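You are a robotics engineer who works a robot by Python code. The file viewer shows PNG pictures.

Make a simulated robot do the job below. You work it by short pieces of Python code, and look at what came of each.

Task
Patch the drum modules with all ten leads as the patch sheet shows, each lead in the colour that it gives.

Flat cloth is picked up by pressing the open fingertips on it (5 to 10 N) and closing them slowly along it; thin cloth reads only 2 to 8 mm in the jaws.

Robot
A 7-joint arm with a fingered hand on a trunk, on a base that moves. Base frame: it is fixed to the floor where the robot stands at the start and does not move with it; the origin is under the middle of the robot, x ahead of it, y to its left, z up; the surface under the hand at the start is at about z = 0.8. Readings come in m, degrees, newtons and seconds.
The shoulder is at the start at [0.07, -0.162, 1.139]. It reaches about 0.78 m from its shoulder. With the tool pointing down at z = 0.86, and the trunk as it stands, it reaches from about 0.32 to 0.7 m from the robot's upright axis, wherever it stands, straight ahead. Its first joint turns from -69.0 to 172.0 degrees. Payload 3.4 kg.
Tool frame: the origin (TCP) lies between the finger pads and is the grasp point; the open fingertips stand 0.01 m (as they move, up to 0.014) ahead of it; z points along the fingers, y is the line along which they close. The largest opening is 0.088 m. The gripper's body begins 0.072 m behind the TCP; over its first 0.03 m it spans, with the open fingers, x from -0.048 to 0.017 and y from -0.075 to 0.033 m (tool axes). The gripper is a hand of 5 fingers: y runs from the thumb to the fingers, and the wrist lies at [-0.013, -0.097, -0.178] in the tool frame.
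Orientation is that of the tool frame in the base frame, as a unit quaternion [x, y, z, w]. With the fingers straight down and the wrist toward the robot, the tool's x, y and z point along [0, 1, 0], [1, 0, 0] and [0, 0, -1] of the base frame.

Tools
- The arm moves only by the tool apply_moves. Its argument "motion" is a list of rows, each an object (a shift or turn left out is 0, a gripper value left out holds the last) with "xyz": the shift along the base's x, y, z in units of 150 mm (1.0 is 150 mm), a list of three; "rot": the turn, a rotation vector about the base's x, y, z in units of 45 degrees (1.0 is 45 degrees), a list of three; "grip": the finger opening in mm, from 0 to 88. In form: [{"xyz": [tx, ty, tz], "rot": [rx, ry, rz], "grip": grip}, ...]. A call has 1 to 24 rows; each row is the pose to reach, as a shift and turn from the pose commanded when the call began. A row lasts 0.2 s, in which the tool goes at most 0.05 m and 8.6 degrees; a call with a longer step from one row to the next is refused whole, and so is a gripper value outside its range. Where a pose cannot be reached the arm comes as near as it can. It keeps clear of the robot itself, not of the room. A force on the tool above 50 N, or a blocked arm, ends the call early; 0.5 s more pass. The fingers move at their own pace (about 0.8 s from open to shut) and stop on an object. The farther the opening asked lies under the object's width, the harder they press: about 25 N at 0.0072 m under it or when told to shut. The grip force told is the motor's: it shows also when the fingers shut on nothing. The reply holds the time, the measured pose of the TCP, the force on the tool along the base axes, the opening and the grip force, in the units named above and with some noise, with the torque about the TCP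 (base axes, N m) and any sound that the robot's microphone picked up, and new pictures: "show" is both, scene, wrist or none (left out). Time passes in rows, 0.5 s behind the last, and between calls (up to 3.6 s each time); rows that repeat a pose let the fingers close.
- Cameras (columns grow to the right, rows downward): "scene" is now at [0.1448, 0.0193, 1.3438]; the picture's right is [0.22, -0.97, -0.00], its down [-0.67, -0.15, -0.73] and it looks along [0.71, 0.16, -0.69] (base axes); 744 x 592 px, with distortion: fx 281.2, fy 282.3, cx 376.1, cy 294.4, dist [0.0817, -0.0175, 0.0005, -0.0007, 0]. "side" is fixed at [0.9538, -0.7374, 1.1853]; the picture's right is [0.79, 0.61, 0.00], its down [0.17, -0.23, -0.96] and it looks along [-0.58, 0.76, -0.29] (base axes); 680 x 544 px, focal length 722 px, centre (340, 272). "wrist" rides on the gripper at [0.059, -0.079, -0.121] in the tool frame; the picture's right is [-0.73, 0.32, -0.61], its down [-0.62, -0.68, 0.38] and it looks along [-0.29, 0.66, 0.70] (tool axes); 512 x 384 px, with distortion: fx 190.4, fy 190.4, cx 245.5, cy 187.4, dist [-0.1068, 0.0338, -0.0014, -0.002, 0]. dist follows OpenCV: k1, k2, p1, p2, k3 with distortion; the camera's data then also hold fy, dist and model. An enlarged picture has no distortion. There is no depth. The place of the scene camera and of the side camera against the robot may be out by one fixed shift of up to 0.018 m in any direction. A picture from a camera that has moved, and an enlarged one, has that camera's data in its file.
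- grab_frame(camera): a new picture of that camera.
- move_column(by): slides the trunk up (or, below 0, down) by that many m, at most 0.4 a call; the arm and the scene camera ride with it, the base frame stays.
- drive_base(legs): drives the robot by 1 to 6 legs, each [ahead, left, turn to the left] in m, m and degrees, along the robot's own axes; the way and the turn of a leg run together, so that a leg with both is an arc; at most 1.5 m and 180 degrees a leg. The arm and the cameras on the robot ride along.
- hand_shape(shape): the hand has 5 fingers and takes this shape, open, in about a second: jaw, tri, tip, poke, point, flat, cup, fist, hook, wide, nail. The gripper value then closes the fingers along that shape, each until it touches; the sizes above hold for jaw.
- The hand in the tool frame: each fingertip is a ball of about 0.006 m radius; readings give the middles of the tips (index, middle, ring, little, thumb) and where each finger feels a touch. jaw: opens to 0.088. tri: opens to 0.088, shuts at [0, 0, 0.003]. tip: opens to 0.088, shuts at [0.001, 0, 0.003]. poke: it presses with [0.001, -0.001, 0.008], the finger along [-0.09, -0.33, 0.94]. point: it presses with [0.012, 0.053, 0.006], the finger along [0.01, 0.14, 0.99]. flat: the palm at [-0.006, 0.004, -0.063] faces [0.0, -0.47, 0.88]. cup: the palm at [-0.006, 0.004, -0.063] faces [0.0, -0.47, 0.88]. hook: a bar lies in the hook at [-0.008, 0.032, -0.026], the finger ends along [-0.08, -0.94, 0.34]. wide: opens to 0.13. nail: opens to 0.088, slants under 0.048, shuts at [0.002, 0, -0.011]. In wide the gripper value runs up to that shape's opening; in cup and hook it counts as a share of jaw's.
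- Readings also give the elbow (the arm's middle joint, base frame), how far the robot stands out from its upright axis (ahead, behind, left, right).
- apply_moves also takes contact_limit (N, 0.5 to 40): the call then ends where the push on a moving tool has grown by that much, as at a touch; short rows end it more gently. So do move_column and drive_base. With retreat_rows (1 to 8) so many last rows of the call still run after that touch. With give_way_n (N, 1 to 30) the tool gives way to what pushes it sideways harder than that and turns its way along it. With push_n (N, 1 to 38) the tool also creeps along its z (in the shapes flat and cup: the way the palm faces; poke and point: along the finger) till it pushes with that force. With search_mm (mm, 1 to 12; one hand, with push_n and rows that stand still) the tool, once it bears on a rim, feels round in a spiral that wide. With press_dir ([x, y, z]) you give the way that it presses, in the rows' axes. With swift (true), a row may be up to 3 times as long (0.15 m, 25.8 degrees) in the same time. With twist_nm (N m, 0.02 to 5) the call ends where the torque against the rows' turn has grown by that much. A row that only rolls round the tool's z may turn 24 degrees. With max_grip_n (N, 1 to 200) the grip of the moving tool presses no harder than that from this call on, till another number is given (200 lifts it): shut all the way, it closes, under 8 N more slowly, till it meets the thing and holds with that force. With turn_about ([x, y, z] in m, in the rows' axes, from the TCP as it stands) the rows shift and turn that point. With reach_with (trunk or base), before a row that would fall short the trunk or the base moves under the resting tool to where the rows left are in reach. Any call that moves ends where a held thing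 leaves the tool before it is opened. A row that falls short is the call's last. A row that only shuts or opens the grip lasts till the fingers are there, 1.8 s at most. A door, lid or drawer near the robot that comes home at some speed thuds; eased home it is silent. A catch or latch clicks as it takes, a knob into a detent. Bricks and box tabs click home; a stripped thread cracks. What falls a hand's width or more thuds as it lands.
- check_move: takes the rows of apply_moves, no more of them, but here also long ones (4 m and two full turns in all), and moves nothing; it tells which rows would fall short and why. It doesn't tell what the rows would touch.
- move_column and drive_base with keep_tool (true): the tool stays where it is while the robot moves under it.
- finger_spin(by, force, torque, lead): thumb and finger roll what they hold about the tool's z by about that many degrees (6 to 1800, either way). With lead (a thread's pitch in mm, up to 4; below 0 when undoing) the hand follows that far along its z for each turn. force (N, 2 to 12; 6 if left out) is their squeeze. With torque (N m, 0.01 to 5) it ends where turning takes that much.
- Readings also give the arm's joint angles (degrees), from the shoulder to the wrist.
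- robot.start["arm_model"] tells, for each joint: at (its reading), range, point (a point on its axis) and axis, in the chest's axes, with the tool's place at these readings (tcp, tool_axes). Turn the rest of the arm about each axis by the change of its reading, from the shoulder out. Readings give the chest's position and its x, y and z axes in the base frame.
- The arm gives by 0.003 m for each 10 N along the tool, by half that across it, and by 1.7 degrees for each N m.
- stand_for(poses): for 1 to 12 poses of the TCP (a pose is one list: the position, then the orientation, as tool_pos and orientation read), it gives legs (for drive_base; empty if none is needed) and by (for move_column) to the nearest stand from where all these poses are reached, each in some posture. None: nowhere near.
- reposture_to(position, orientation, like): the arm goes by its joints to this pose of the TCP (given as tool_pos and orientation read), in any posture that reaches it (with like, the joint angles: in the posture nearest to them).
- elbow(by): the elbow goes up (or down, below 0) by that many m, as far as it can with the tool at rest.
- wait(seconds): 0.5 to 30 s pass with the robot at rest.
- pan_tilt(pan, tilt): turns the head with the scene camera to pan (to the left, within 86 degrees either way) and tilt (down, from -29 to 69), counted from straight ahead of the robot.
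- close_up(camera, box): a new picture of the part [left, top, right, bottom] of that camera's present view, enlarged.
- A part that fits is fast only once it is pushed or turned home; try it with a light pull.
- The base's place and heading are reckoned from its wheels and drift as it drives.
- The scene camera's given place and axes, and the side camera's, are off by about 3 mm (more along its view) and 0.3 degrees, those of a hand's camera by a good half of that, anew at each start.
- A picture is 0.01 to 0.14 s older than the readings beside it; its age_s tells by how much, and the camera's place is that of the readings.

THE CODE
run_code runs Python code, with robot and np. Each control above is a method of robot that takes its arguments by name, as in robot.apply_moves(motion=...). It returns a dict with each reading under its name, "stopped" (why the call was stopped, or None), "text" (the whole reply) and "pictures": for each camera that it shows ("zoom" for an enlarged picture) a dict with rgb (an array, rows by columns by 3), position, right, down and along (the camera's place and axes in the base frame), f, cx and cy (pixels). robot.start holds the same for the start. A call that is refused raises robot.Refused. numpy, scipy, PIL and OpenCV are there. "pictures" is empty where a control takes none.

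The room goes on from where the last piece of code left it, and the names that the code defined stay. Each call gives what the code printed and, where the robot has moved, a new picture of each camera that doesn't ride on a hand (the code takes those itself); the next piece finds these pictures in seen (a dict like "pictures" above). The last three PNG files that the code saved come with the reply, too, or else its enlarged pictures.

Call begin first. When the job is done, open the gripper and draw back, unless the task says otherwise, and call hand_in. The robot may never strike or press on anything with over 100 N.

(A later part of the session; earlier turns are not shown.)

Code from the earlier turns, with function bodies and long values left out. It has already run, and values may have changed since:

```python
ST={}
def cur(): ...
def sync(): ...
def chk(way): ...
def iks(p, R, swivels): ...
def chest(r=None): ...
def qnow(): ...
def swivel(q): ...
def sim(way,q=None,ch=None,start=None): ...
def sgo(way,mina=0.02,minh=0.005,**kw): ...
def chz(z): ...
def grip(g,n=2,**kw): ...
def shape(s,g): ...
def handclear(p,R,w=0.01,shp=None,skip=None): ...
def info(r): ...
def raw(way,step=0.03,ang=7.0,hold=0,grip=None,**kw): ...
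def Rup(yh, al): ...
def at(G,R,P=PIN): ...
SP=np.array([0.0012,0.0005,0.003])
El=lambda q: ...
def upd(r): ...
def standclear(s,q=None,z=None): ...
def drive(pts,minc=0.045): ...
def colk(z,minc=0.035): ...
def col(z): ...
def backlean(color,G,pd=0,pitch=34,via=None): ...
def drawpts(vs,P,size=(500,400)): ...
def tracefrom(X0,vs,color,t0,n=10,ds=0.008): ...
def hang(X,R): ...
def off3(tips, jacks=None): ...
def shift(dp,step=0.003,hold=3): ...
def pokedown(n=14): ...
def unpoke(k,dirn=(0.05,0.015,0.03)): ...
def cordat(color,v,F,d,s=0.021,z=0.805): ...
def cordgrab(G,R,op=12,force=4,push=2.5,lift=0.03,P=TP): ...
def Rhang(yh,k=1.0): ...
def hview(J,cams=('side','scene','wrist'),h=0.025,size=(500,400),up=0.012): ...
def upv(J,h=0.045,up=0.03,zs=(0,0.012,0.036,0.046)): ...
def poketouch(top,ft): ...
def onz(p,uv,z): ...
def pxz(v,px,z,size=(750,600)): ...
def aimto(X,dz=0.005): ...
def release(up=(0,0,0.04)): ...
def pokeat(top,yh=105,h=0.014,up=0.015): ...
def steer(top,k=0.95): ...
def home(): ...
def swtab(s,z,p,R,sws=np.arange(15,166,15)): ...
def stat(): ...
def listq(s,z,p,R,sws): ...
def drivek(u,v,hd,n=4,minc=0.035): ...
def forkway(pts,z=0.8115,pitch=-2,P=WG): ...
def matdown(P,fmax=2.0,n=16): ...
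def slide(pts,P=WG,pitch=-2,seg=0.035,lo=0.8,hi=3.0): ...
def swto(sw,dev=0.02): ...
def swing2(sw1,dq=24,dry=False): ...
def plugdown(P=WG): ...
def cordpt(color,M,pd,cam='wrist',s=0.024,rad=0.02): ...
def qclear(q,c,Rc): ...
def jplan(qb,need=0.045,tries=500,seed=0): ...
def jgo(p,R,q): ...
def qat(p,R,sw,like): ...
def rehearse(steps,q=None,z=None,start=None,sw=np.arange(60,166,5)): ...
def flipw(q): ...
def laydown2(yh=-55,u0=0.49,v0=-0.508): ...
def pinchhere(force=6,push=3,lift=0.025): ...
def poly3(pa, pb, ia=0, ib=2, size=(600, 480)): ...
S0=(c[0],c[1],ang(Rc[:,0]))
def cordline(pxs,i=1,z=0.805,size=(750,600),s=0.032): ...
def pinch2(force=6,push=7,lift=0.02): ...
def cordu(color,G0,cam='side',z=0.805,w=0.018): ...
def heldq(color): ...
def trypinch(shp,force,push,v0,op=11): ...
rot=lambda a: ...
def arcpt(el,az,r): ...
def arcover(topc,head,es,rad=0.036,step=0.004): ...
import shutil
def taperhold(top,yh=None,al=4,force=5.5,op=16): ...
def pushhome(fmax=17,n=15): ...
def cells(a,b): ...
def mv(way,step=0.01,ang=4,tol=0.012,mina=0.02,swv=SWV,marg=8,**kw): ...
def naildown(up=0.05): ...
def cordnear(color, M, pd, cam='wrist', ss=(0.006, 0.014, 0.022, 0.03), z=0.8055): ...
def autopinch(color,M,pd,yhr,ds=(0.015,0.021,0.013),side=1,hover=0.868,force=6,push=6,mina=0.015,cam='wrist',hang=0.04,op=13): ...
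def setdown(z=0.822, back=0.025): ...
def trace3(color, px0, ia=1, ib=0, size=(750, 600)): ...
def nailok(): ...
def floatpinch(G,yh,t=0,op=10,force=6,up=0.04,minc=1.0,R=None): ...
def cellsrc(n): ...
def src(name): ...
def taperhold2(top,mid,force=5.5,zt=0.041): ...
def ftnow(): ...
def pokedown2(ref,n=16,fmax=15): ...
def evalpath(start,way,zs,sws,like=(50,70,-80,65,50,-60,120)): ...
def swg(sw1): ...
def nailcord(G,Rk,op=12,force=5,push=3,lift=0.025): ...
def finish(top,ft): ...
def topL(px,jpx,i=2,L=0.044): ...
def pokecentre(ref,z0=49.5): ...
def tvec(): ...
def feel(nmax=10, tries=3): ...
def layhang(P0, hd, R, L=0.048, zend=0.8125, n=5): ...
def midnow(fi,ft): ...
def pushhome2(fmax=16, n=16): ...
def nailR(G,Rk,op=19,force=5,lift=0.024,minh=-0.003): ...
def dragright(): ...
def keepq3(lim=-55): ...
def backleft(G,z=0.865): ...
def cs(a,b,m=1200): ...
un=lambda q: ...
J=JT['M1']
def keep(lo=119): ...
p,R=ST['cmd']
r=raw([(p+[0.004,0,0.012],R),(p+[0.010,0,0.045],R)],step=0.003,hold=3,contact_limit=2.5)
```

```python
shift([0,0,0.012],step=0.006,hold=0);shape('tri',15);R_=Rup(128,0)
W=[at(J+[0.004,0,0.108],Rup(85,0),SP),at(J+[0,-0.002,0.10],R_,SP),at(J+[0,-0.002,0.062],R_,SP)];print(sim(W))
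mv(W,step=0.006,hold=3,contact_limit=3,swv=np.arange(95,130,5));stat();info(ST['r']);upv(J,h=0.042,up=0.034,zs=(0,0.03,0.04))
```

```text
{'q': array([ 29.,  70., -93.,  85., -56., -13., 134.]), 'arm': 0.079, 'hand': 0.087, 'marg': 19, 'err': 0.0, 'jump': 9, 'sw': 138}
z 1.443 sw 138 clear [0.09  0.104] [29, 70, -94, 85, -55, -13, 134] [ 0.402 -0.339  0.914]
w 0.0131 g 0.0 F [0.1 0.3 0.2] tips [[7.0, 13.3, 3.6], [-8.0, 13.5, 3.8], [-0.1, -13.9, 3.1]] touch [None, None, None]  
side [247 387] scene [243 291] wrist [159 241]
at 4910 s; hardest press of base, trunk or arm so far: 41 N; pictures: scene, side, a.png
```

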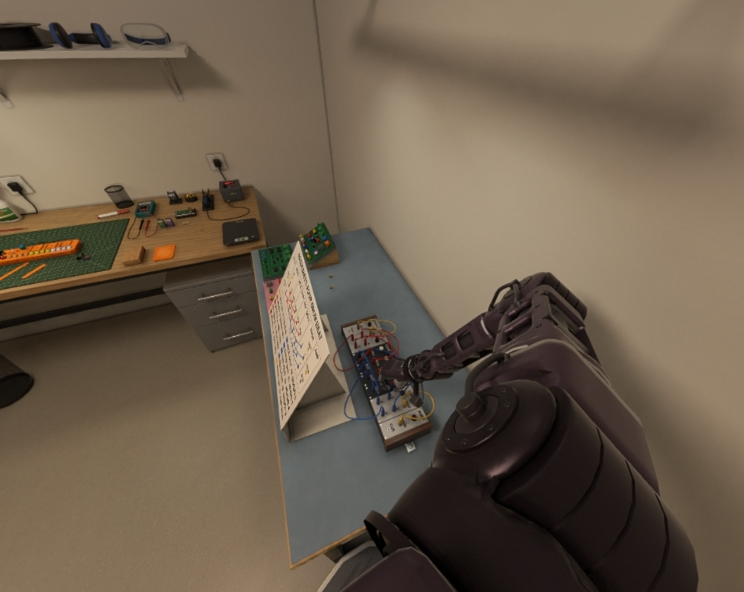

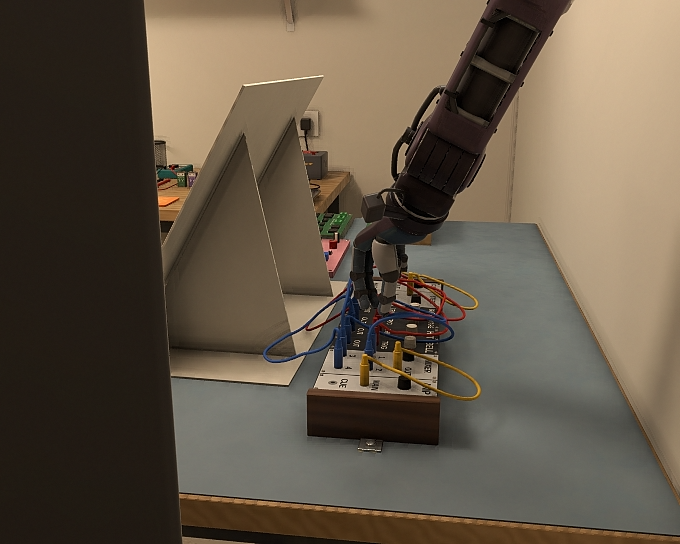

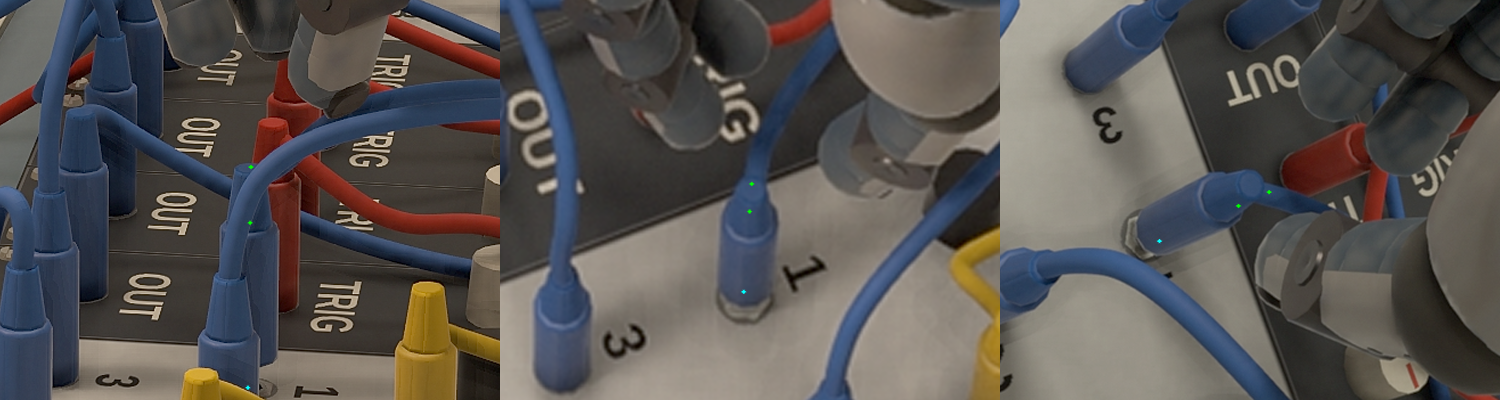

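```python
jk=[(250,388),(245,297),(146,232)]
top=off3([(248,169),(251,190),(248,184)],jk)
fi=off3([(200,38),(188,118),(333,90)],jk);ft=off3([(330,80),(355,160),(290,248)],jk)
mid=midnow(fi,ft);d=np.r_[top[:2]*0.85,top[2]-0.0062]-mid;print(d*1e3)
assert np.abs(d[:2]).max()<0.008 and -0.035<d[2]<-0.01
p,R=ST['cmd'];R3=Rup(138,0);print(sim([(p+[d[0],d[1],0],R3),(p+d-[0,0,0.012],R3)]))
r=sgo([(p+[d[0],d[1],0],R3)],step=0.002,ang=3,hold=2,quiet=True)
r=raw([(p+d,R3)],step=0.002,hold=2,contact_limit=3,grip=16);info(r);upv(J,h=0.036,up=0.03,zs=(0,0.03,0.04))
```

```text
tip - jack [-0.5 -0.5 39.8] [0.3 0.6 0.7]
tip - jack [-9.3  6.3 60.1] [0.6 0.3 0.9]
tip - jack [ 12.4 -10.9  59.8] [1.2 0.8 1.9]
err [ 0.8  3.2 -1.7]
[ -4.4782   0.1176 -26.7255]
{'q': array([  51.,   57., -136.,   70.,  -88.,  -27.,  172.]), 'arm': 0.089, 'hand': 0.065, 'marg': 0, 'err': 0.022, 'jump': 34, 'sw': 164}
w 0.0153 g 0.1 F [ 0.9  0.1 -0.2] tips [[6.8, 14.0, 4.2], [-7.7, 13.0, 4.7], [0.4, -15.1, 2.3]] touch [None, None, None]  
side [247 393] scene [243 294] wrist [144 240]
at 4916 s; hardest press of base, trunk or arm so far: 41 N; pictures: scene, side, a.png
```

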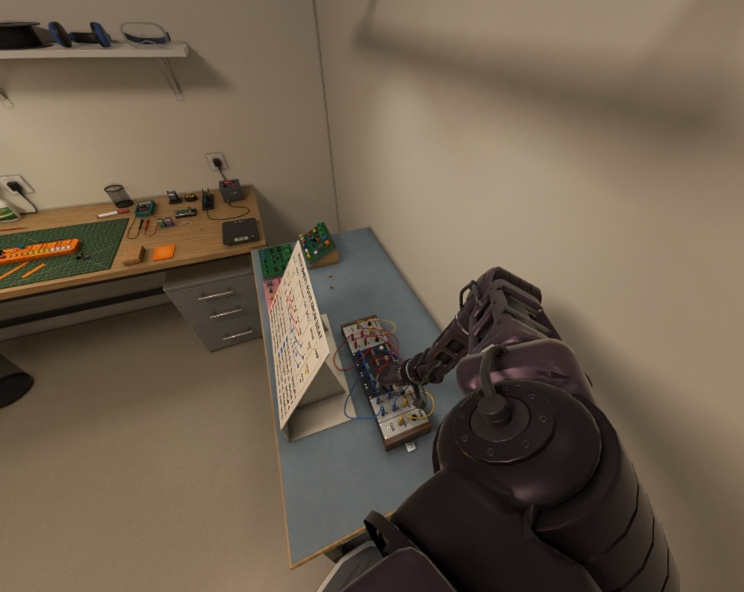

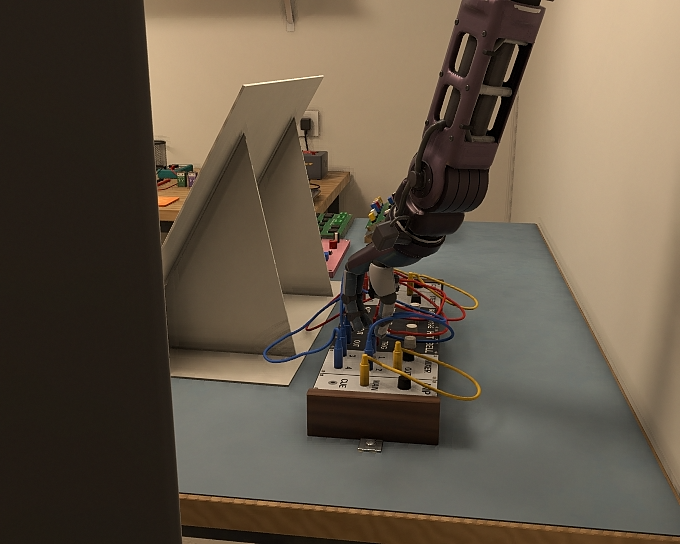

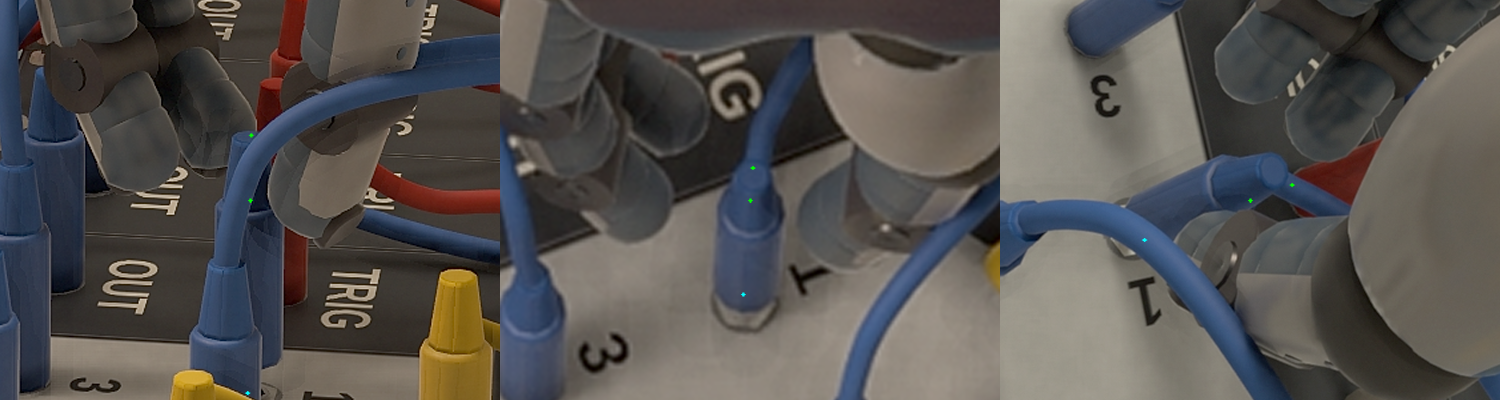

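```python
stat();p,R=cur();print(p-ST['cmd'][0]);print(sim([(ST['cmd'][0]-[0,0,0.014],R3)]));print(chk([(ST['cmd'][0]-[0,0,0.014],R3)])[:300])
jk=[(250,394),(245,301),(131,229)]
top=off3([(247,137),(253,177),(270,170)],jk)
fi=off3([(136,155),(138,208),(250,68)],jk);ft=off3([(312,200),(338,222),(215,250)],jk);fm=off3([(220,130),(172,120),(322,122)],jk)
mid=midnow(fi,ft);print(mid*1e3)
c,Rc=chest()
for sw in (95,105,115,125,135,145):
    print(sw,[np.degrees(q).round().astype(int).tolist() for _,q,E in iks(Rc.T@(p-c),Rc.T@R,[sw])])
```

```text
z 1.440 sw 154 clear [0.126 0.077] [48, 62, -124, 76, -88, -20, 170] [ 0.396 -0.337  0.889]
[ 0.0006 -0.0003  0.0019]
{'q': array([  52.,   57., -135.,   71.,  -88.,  -26.,  172.]), 'arm': 0.149, 'hand': 0.063, 'marg': 0, 'err': 0.0211, 'jump': 12, 'sw': 163}
would fall short: row 1 (row 1: joint 7 at its end (1 is at the shoulder); short by 0.008 m and 0.0 degrees; another posture of the arm reaches the last pose; with reach_with the robot looks for a place from which the rows are in reach)
fingertips at the last pose, as now bent (base frame): [[0.473,
tip - jack [-0.7 -0.7 40. ] [0.2 0.5 0.5]
tip - jack [-16.7   3.6  34.9] [0.7 0.4 0.3]
tip - jack [ 8.8 -8.8 34.3] [0.5 0.7 1.2]
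tip - jack [-6.7 14.2 35.4] [0.3 0.2 0.3]
err [ 0.6  2.3 -2.3]
[-1.8321 -0.1828 34.8816]
95 [[-11, 52, -23, 76, 89, -20, -50], [-11, 52, -23, 76, -91, 20, 130]]
105 [[-6, 57, -35, 76, 98, -14, -51], [-6, 57, -35, 76, -82, 14, 129]]
115 [[1, 61, -50, 76, 115, -7, -62], [1, 61, -50, 76, -65, 7, 118]]
125 [[12, 64, -68, 76, 6, 4, 55]]
135 [[25, 65, -88, 76, 67, 8, 1]]
145 [[38, 64, -108, 76, 83, 14, -8]]
at 4916 s; hardest press of base, trunk or arm so far: 41 N; pictures: scene, side
```

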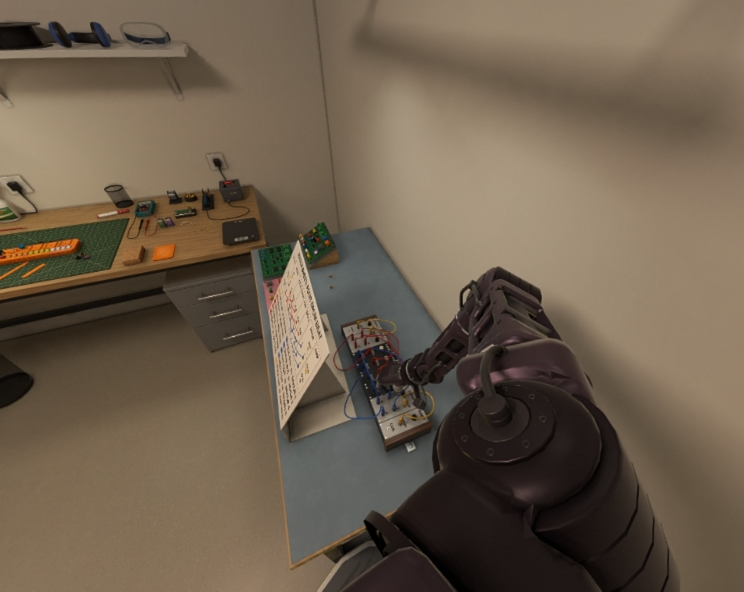

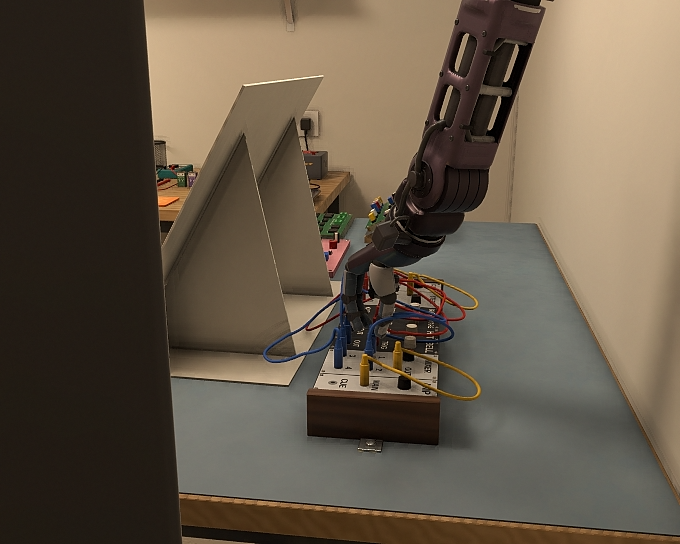

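```python
pg=ST['cmd'][0].copy();pg0=cur()[0].copy()
r=raw([(pg+[0,0,0.045],R3)],step=0.003,hold=1,contact_limit=3);info(r);stat()
for z in (1.41,1.39,1.37):
    print(z);rehearse([z,[(pg,R3),(pg-[0,0,0.014],R3)]],sw=np.arange(95,150,5))
```

```text
w 0.0153 g 0.1 F [ 0.3 -0.8  1.1] tips [[6.8, 14.0, 4.2], [-7.7, 13.0, 4.7], [0.4, -15.1, 2.3]] touch [None, None, None]  
z 1.440 sw 146 clear [0.098 0.122] [53, 71, -122, 88, -78, -14, 155] [ 0.395 -0.337  0.934]
1.41
trunk 1.41 [  67.   74. -134.   94.  -71.  -14.  150.] sw 146
  sim {'q': array([  54.,   64., -130.,   79.,  -87.,  -21.,  170.]), 'arm': 0.102, 'hand': 0.061, 'marg': 2, 'err': 0.0, 'jump': 9, 'sw': 155} 
  plan {'ok': True, 'cost': 2.5, 'arm': 0.094, 'hand': 0.061, 'self': 0.183, 'marg': 1, 'jump': 14, 'q0': array([  53.,   72., -121.,   89.,  -79.,  -13.,  156.]), 'q1': array([  41.,   67., -111.,   79.,  -94.,  -14.,  171.])}
1.39
trunk 1.39 [  79.   76. -145.   98.  -66.  -13.  146.] sw 146
  sim {'q': array([  62.,   65., -138.,   84.,  -82.,  -21.,  166.]), 'arm': 0.098, 'hand': 0.061, 'marg': 6, 'err': 0.0, 'jump': 9, 'sw': 156} 
  plan {'ok': True, 'cost': 1.8, 'arm': 0.089, 'hand': 0.061, 'self': 0.188, 'marg': 8, 'jump': 16, 'q0': array([  62.,   74., -129.,   93.,  -73.,  -12.,  151.]), 'q1': array([  47.,   70., -115.,   84.,  -87.,  -13.,  164.])}
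1.37
trunk 1.37 [  84.   80. -146.  102.  -54.   -9.  131.] sw 141
  sim {'q': array([  60.,   71., -129.,   89.,  -80.,  -15.,  159.]), 'arm': 0.081, 'hand': 0.061, 'marg': 12, 'err': 0.0, 'jump': 14, 'sw': 148} 
  plan {'ok': True, 'cost': 1.8, 'arm': 0.075, 'hand': 0.061, 'self': 0.193, 'marg': 18, 'jump': 22, 'q0': array([  62.,   79., -124.,   98.,  -61.,   -8.,  136.]), 'q1': array([  44.,   74., -108.,   89.,  -80.,   -9.,  154.])}
at 4919 s; hardest press of base, trunk or arm so far: 41 N; pictures: scene, side
```

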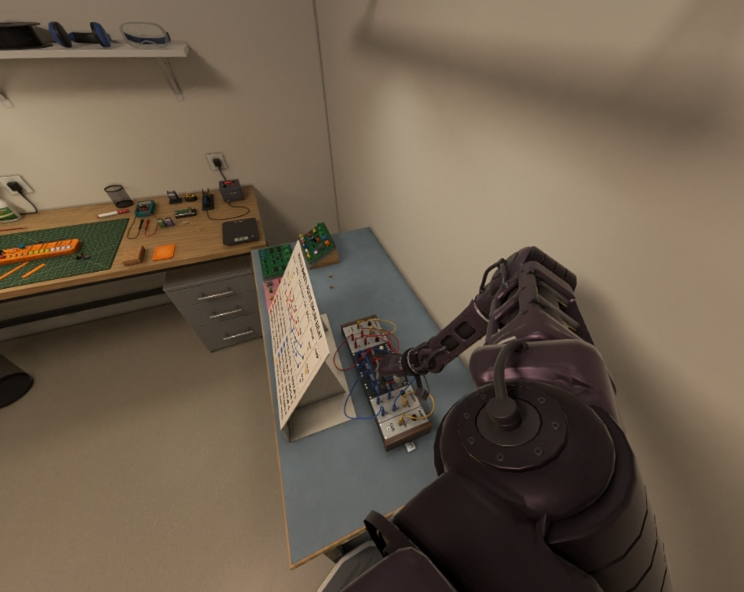

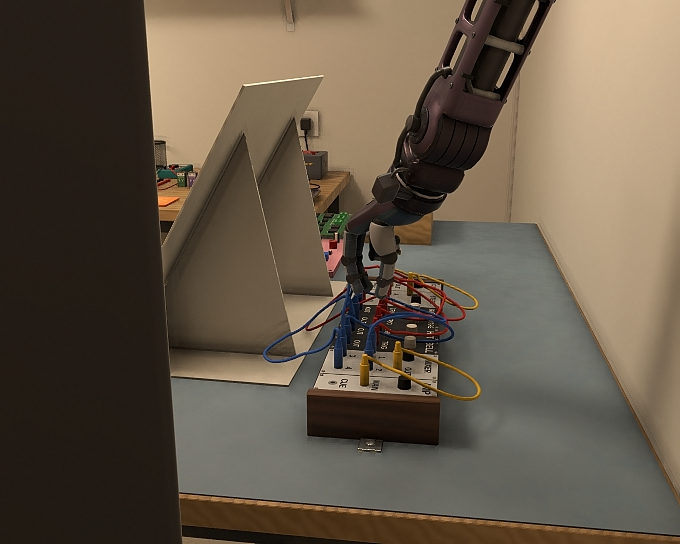

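```python
for z in (1.40,1.36):
  c,Rc=chz(z)
  for dz in (0.08,0,-0.012):
    print(z,dz,[ (sw,[np.degrees(q).round().astype(int).tolist() for _,q,E in iks(Rc.T@(pg+[0,0,dz]-c),Rc.T@R3,[sw])][:1]) for sw in (90,105,120,130,140)]);print('     ',swtab(S0,z,pg+[0,0,dz],R3,[90,105,120,130,140]))
src('jgo');src('hop');src('qat')
```

```text
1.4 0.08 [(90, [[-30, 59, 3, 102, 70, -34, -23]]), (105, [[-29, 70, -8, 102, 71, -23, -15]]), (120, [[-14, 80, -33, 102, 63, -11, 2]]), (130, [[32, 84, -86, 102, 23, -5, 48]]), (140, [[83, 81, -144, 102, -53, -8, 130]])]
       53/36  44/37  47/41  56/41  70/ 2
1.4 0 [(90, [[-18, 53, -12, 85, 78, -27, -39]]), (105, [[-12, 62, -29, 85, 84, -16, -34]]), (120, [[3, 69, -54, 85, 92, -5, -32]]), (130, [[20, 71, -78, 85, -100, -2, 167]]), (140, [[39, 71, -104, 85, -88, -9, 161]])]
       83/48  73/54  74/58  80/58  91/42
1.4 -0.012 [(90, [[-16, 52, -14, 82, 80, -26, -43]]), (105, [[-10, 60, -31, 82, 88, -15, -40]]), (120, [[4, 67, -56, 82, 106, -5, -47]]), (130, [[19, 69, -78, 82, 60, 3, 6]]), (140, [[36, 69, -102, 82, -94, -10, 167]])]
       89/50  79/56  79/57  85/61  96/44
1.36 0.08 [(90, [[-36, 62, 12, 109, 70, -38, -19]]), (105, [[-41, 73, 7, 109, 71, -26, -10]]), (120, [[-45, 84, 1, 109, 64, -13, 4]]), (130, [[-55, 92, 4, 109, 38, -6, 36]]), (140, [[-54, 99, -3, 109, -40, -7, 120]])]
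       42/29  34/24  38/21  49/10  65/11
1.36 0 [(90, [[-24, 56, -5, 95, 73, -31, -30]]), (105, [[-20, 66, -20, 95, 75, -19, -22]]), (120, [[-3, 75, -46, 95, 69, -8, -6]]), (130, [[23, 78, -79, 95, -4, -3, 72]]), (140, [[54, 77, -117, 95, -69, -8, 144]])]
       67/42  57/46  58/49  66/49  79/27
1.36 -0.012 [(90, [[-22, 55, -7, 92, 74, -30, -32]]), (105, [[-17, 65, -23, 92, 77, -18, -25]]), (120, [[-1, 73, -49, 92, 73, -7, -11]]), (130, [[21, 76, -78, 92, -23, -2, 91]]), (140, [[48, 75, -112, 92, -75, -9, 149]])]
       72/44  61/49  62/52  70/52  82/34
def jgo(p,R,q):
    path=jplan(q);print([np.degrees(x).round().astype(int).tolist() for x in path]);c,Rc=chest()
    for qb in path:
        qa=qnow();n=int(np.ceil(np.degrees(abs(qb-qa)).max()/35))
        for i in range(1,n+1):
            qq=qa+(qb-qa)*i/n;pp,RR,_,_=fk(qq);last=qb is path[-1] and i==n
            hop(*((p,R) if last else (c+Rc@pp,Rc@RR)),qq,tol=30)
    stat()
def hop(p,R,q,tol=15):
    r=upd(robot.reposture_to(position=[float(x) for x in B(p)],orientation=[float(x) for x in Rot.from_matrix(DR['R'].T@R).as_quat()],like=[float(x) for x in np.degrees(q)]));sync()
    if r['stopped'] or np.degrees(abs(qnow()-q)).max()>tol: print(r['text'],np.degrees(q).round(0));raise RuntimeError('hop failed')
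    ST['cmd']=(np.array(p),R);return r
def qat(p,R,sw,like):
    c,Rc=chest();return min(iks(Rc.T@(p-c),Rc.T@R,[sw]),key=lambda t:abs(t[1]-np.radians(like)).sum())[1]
at 4919 s; hardest press of base, trunk or arm so far: 41 N; pictures: none, as the robot has not moved
```

```python
mv([(pg+[0,0,0.085],R3)],step=0.008,swv=np.arange(125,155,5),marg=5);colk(1.42);stat()
swg(100);stat()
if swivel(qnow())>110:
    p,R=ST['cmd'];q=qat(p,R,100,[-20,62,-15,98,75,-26,-22]);print(np.degrees(q).round());jgo(p,R,q)
W=[(pg+[0,0,0.024],R3)];print(sim(W+[(pg-[0,0,0.014],R3)]))
sgo(W,step=0.006,hold=3,quiet=True,contact_limit=3);stat();upv(J,h=0.042,up=0.034,zs=(0,0.03,0.04))
```

```text
z 1.425 sw 140 clear [0.073 0.142] [68, 80, -130, 100, -55, -9, 131] [ 0.398 -0.338  0.973]
z 1.421 sw 101 clear [0.051 0.142] [-27, 66, -9, 100, 72, -24, -19] [ 0.395 -0.336  0.971]
{'q': array([-12.,  51., -20.,  76.,  88., -23., -51.]), 'arm': 0.059, 'hand': 0.061, 'marg': 43, 'err': 0.0, 'jump': 8, 'sw': 93}
z 1.421 sw 97 clear [0.077 0.101] [-17, 58, -18, 87, 79, -22, -35] [ 0.395 -0.338  0.911]
side [247 387] scene [243 293] wrist [157 237]
at 4933 s; hardest press of base, trunk or arm so far: 41 N; pictures: scene, side, a.png
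```

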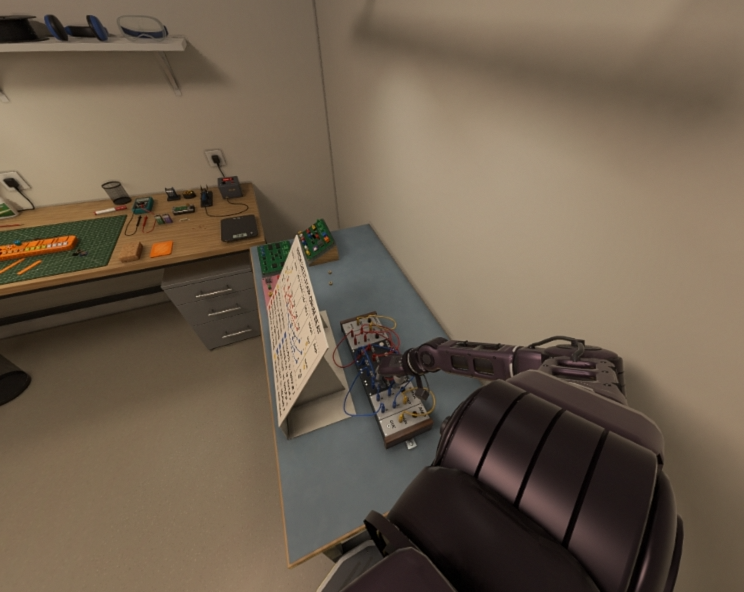

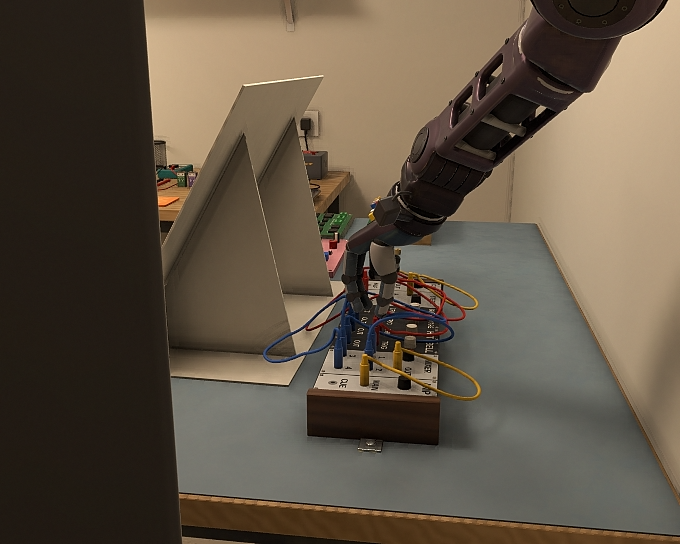

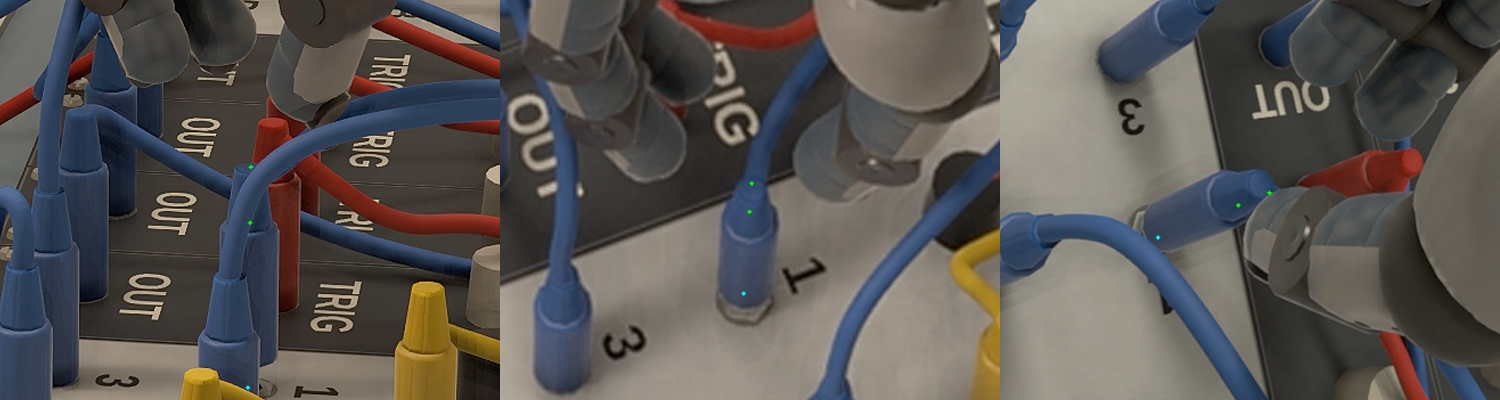

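```python
jk=[(250,388),(245,299),(152,227)]
top=off3([(248,169),(251,190),(258,182)],jk)
fi=off3([(155,52),(152,150),(320,55)],jk);ft=off3([(300,85),(328,162),(280,222)],jk)
mid=midnow(fi,ft);d=np.r_[top[:2]*0.85,top[2]-0.0062]-mid;print(d*1e3)
assert np.abs(d[:2]).max()<0.008 and -0.03<d[2]<-0.01
p,R=ST['cmd'];r=raw([(p+[d[0],d[1],0],R),(p+d,R)],step=0.002,hold=2,contact_limit=3,grip=16);info(r);upv(J,h=0.036,up=0.03,zs=(0,0.03,0.04));shutil.copy('a.png','b.png')
s=False
if not r['stopped']:
  r=grip(0,9,max_grip_n=4.2);info(r);t=r.get('touch') or [None]*5
  if t[4] is not None and (t[0] is not None or t[1] is not None):
    r=shift([-top[0]*0.85,-top[1]*0.85,0.0003],step=0.0012,hold=2);info(r)
    s=pushhome2();print(s)
upv(J,h=0.035,up=0.022,zs=(0,0.024,0.034))
```

```text
tip - jack [-0.5 -0.3 39.7] [0.3 0.4 0.5]
tip - jack [-16.7   4.1  57.9] [0.6 0.3 0.8]
tip - jack [ 8.4 -9.7 58.4] [0.2 1.2 1.3]
err [ 1.5  2.6 -1. ]
[  1.643    0.106  -24.8609]
w 0.0153 g 0.2 F [ 1.3 -0.1  0.4] tips [[6.8, 14.0, 4.2], [-7.7, 13.0, 4.7], [0.4, -15.1, 2.3]] touch [None, None, None]  
side [247 393] scene [243 296] wrist [145 243] 
w 0.0000 g 3.2 F [ 0.7 -1.3  1.1] tips [[8.3, 4.3, 3.8], [-7.6, 1.4, 2.2], [-1.1, -6.4, 2.7]] touch [[3.6, 2.9, 5.0], [-4.2, 2.0, 6.0], [0.5, -0.9, 4.3]]  
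w 0.0000 g 3.3 F [ 0.4 -0.6  1.2] tips [[8.3, 4.3, 3.8], [-7.6, 1.4, 2.2], [-1.1, -6.4, 2.7]] touch [[4.2, 3.6, 5.1], [-3.9, 2.2, 5.9], [0.2, -0.9, 4.0]]  
h 33.8 F [ 0.4 -1.1  3.9]  | h 33.6 F [ 2.1 -1.7  8.2]  | h 33.3 F [ 1.5 -2.1  8.2]  | h 30.7 F [ 3.5 -3.4  9.1]  | SLIP?

w 0.0000 g 3.8 F [ 3.3 -2.3  8.9] tips [[6.6, -2.5, 2.3], [-7.7, 0.3, 2.3], [-0.4, -1.8, 2.1]] touch [[4.1, 1.9, 2.8], [-3.7, 3.7, 2.7], [-0.2, 0.4, 3.2]]  
False
side [248 345] scene [245 272] wrist [168 235]
at 4943 s; hardest press of base, trunk or arm so far: 41 N; pictures: scene, side, b.png, a.png
```

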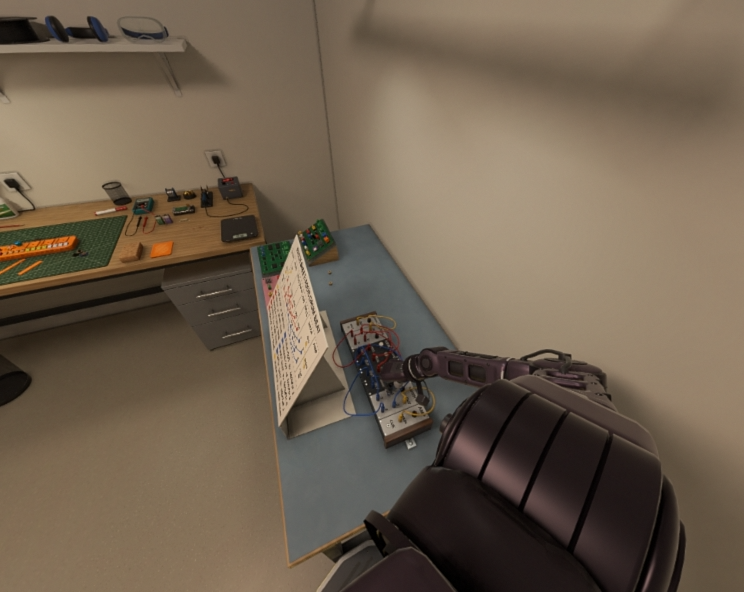

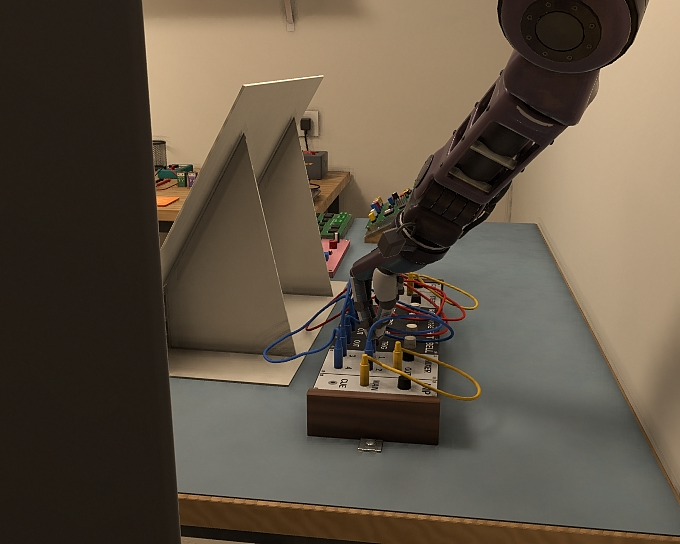

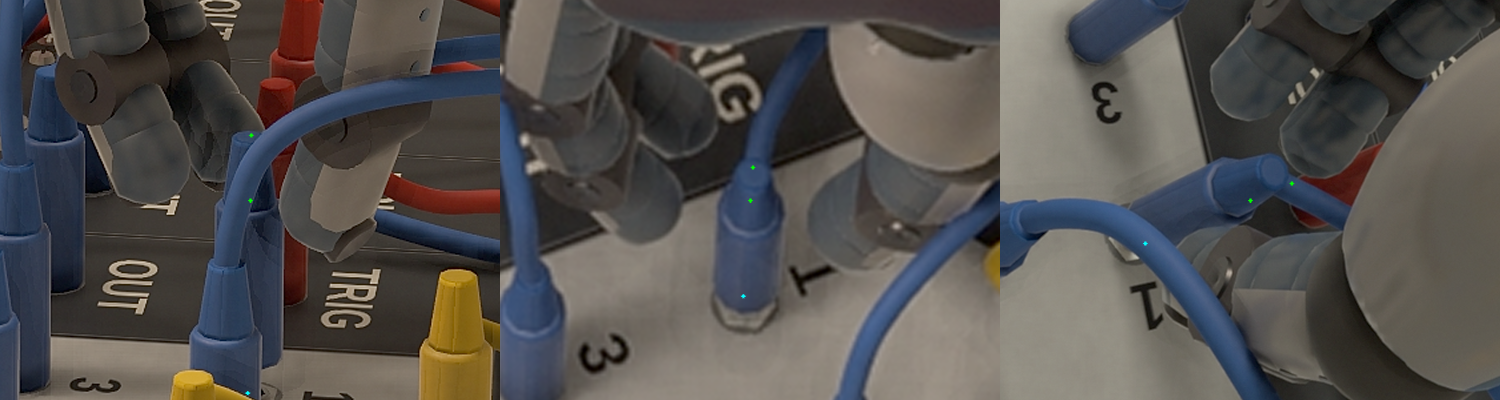

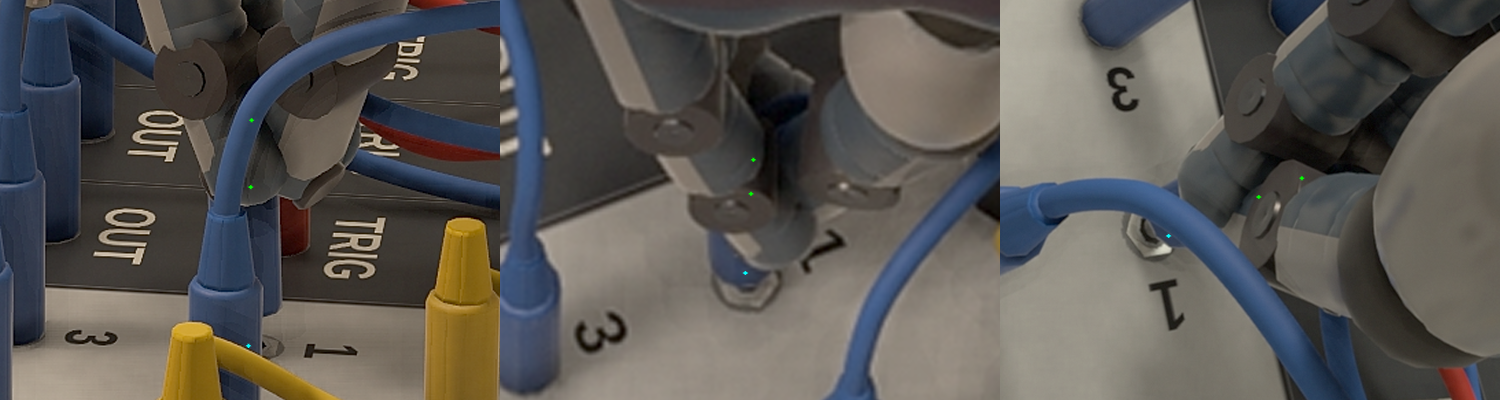

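```python
sync();p,R=ST['cmd'];r=raw([(p+[0.0005,-0.0004,0.004],R)],step=0.001,hold=2);info(r)
p,R=ST['cmd'];r=raw([(p+[0.001,-0.0008,0.008],R)],step=0.001,hold=2,contact_limit=2);info(r);upv(J,h=0.036,up=0.03,zs=(0,0.03,0.04));shutil.copy('a.png','b.png')
if not r['stopped']:
    p,R=ST['cmd'];r=raw([(p+[0.0,0,0.013],R)],step=0.0015,hold=2,contact_limit=2);info(r)
    r=grip(15,4);info(r);upv(J,h=0.042,up=0.034,zs=(0,0.03,0.04))
```

```text
w 0.0000 g 4.6 F [ 2.9 -1.9  2.2] tips [[7.2, -0.3, 2.7], [-7.7, 0.3, 2.3], [-0.4, -1.8, 2.1]] touch [None, None, [0.0, 1.1, 4.3]]  
w 0.0000 g 3.3 F [ 0.8 -0.5 -1.4] tips [[6.6, 0.5, 2.2], [-7.1, 1.0, 2.6], [-0.4, -1.8, 2.1]] touch [None, None, [0.0, 2.5, 1.8]]  stopped in row 9: the force on the tool changed by as much as was asked; the commanded pose now lies on the row's line, as far along as the tool got
side [247 393] scene [243 296] wrist [143 245]
at 4947 s; hardest press of base, trunk or arm so far: 41 N; pictures: scene, side, a.png, b.png
```

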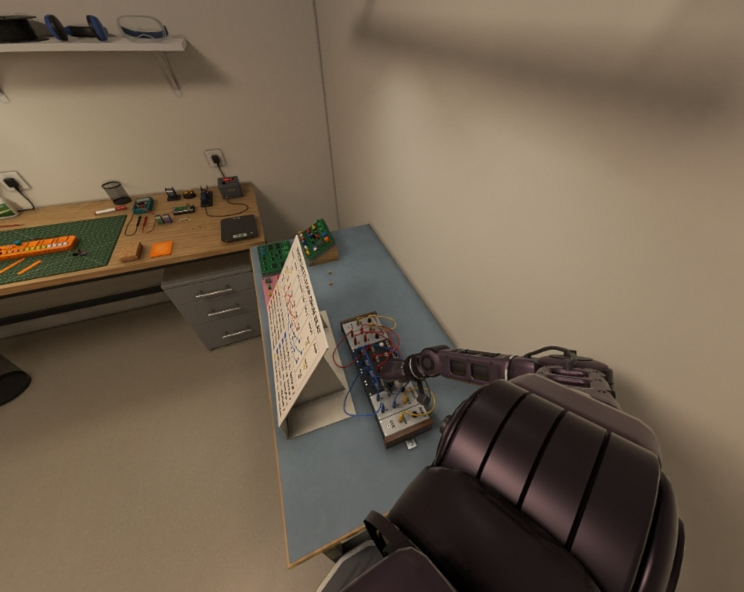

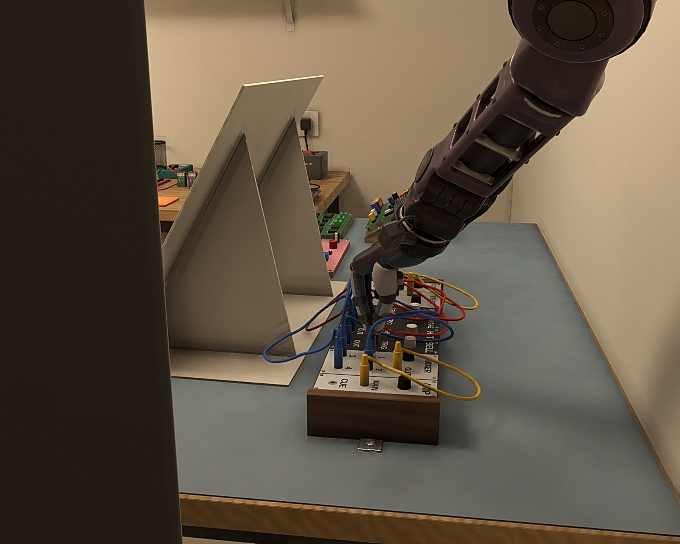

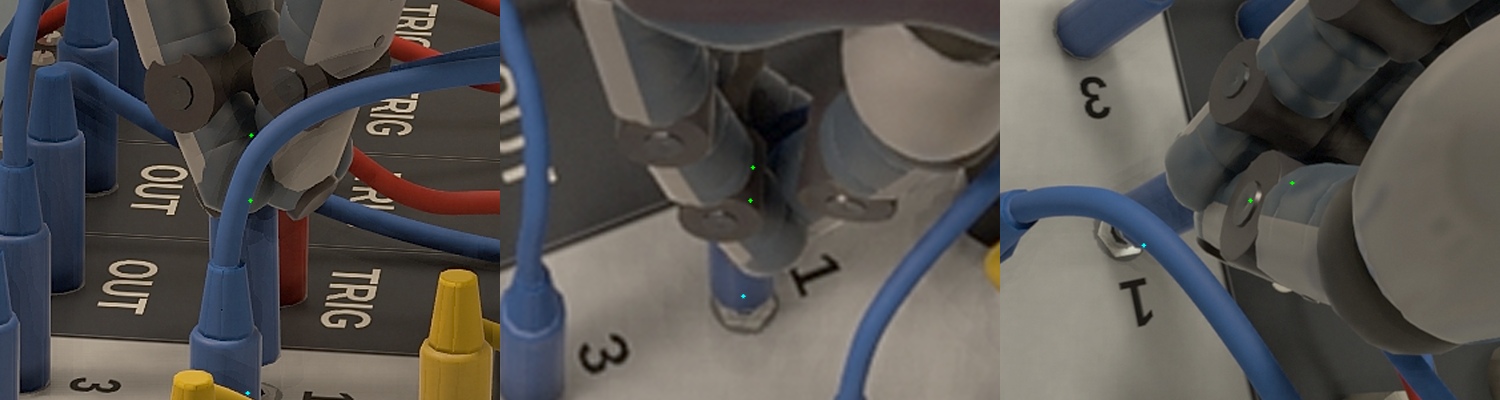

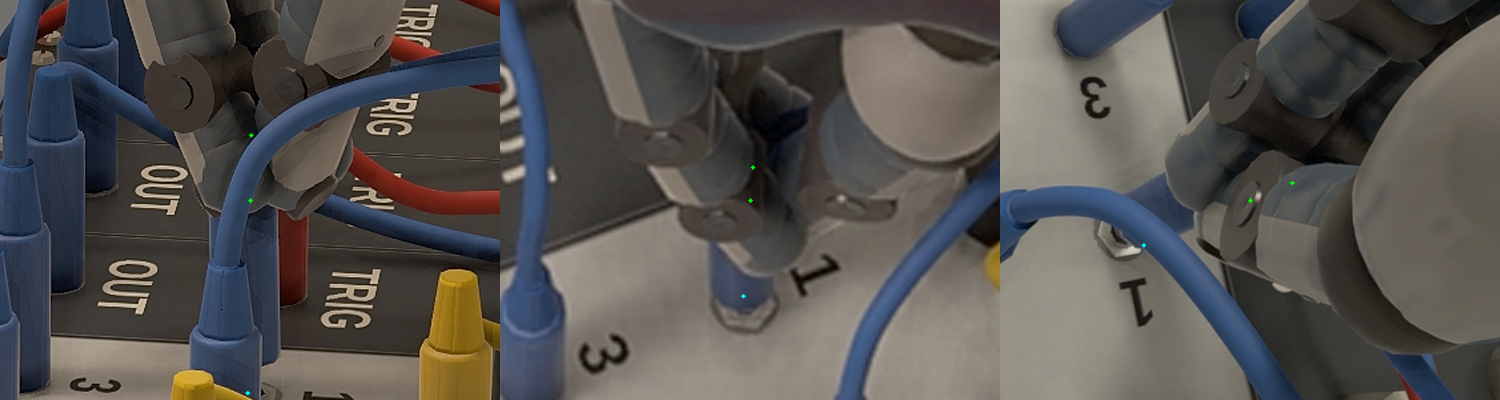

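```python
sync();shift([0.0005,-0.0005,-0.0005],step=0.001,hold=1)
for w in (4,8,12,16):
    r=grip(w,3);info(r)
upv(J,h=0.036,up=0.03,zs=(0,0.03,0.04))
```

```text
w 0.0050 g 0.1 F [ 2.4 -4.2  2.3] tips [[7.4, 7.9, 2.8], [-7.8, 8.0, 3.1], [-0.2, -8.6, 2.9]] touch [[3.9, 9.3, 7.9], [-3.3, 10.1, 3.3], None]  
w 0.0072 g 0.0 F [ 0.2 -0.1  0.3] tips [[7.9, 10.8, 4.4], [-7.8, 10.7, 2.8], [-0.3, -11.0, 3.1]] touch [None, None, None]  
w 0.0112 g 0.0 F [ 0.2 -0.2  0.5] tips [[8.2, 12.2, 3.1], [-8.3, 12.1, 3.5], [0.6, -13.0, 2.6]] touch [None, None, None]  
w 0.0148 g 0.0 F [-0.2  0.6  0.8] tips [[8.0, 14.8, 2.6], [-7.8, 14.3, 3.2], [0.2, -15.0, 2.9]] touch [None, None, None]  
side [247 393] scene [243 296] wrist [143 246]
at 4952 s; hardest press of base, trunk or arm so far: 41 N; pictures: scene, side, a.png
```

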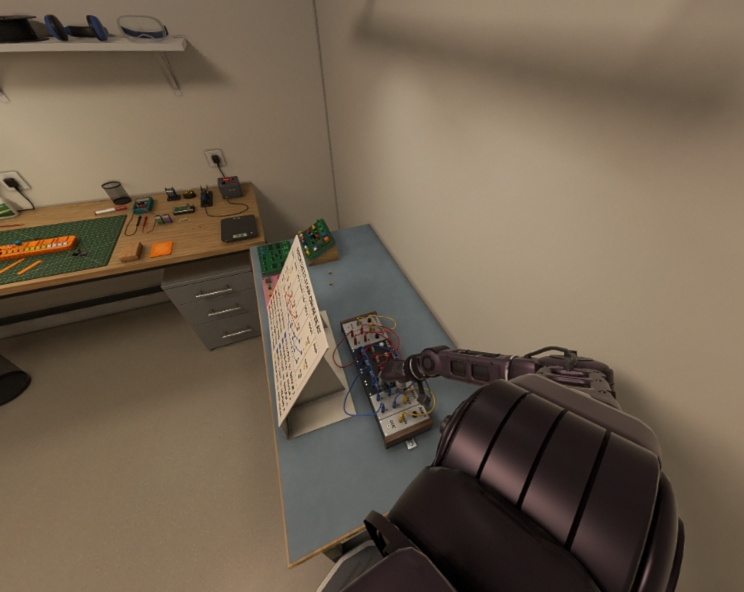

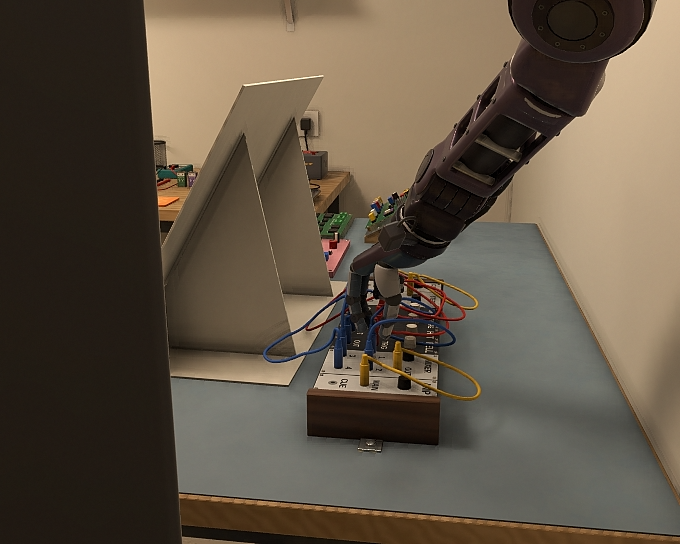

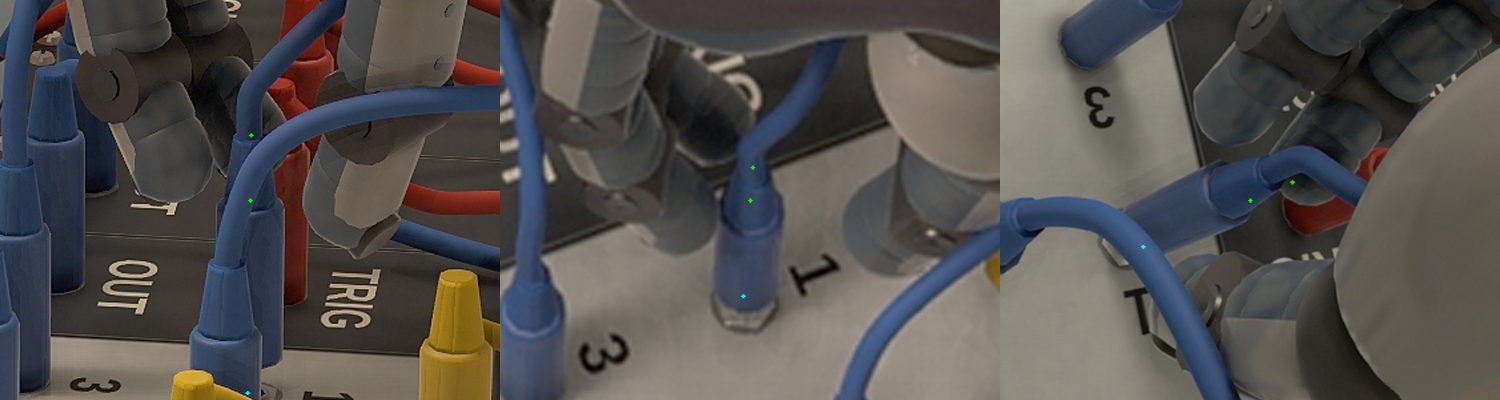

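```python
jk=[(250,394),(245,303),(130,236)]
top=off3([(249,141),(253,172),(268,175)],jk)
fi=off3([(172,168),(180,218),(232,108)],jk);ft=off3([(345,212),(385,228),(188,295)],jk)
mid=midnow(fi,ft);p,R=ST['cmd'];d=np.r_[top[:2]*0.85,top[2]-0.0052]-mid-0.0013*R[:,1];print(d*1e3)
assert np.abs(d).max()<0.008
r=raw([(p+d,R)],step=0.0015,hold=2,contact_limit=3);info(r)
r=grip(1.0,9,max_grip_n=5.5);info(r);upv(J,h=0.036,up=0.03,zs=(0,0.03,0.04))
```

```text
tip - jack [-0.2  0.  39. ] [0.5 0.8 1. ]
tip - jack [-11.4  -0.1  34.3] [0.4 0.4 0.6]
tip - jack [ 14.2 -13.4  34.4] [0.2 1.8 2. ]
err [ 1.9  3.8 -3.5]
[-3.4157  3.4294 -0.3199]
w 0.0149 g 0.1 F [ 0.1 -0.9 -0.6] tips [[8.0, 14.8, 2.6], [-7.8, 14.3, 3.2], [0.2, -15.0, 2.9]] touch [None, None, None]  
w 0.0000 g 5.7 F [ 1.7 -1.4  0.9] tips [[7.0, -0.8, 1.9], [-6.9, 0.9, 2.3], [-0.5, -3.1, 3.4]] touch [[5.5, 2.1, 4.5], [-3.4, 3.2, 2.7], [-0.1, 0.9, 4.3]]  
side [247 393] scene [243 296] wrist [145 243]
at 4960 s; hardest press of base, trunk or arm so far: 41 N; pictures: scene, side, a.png
```

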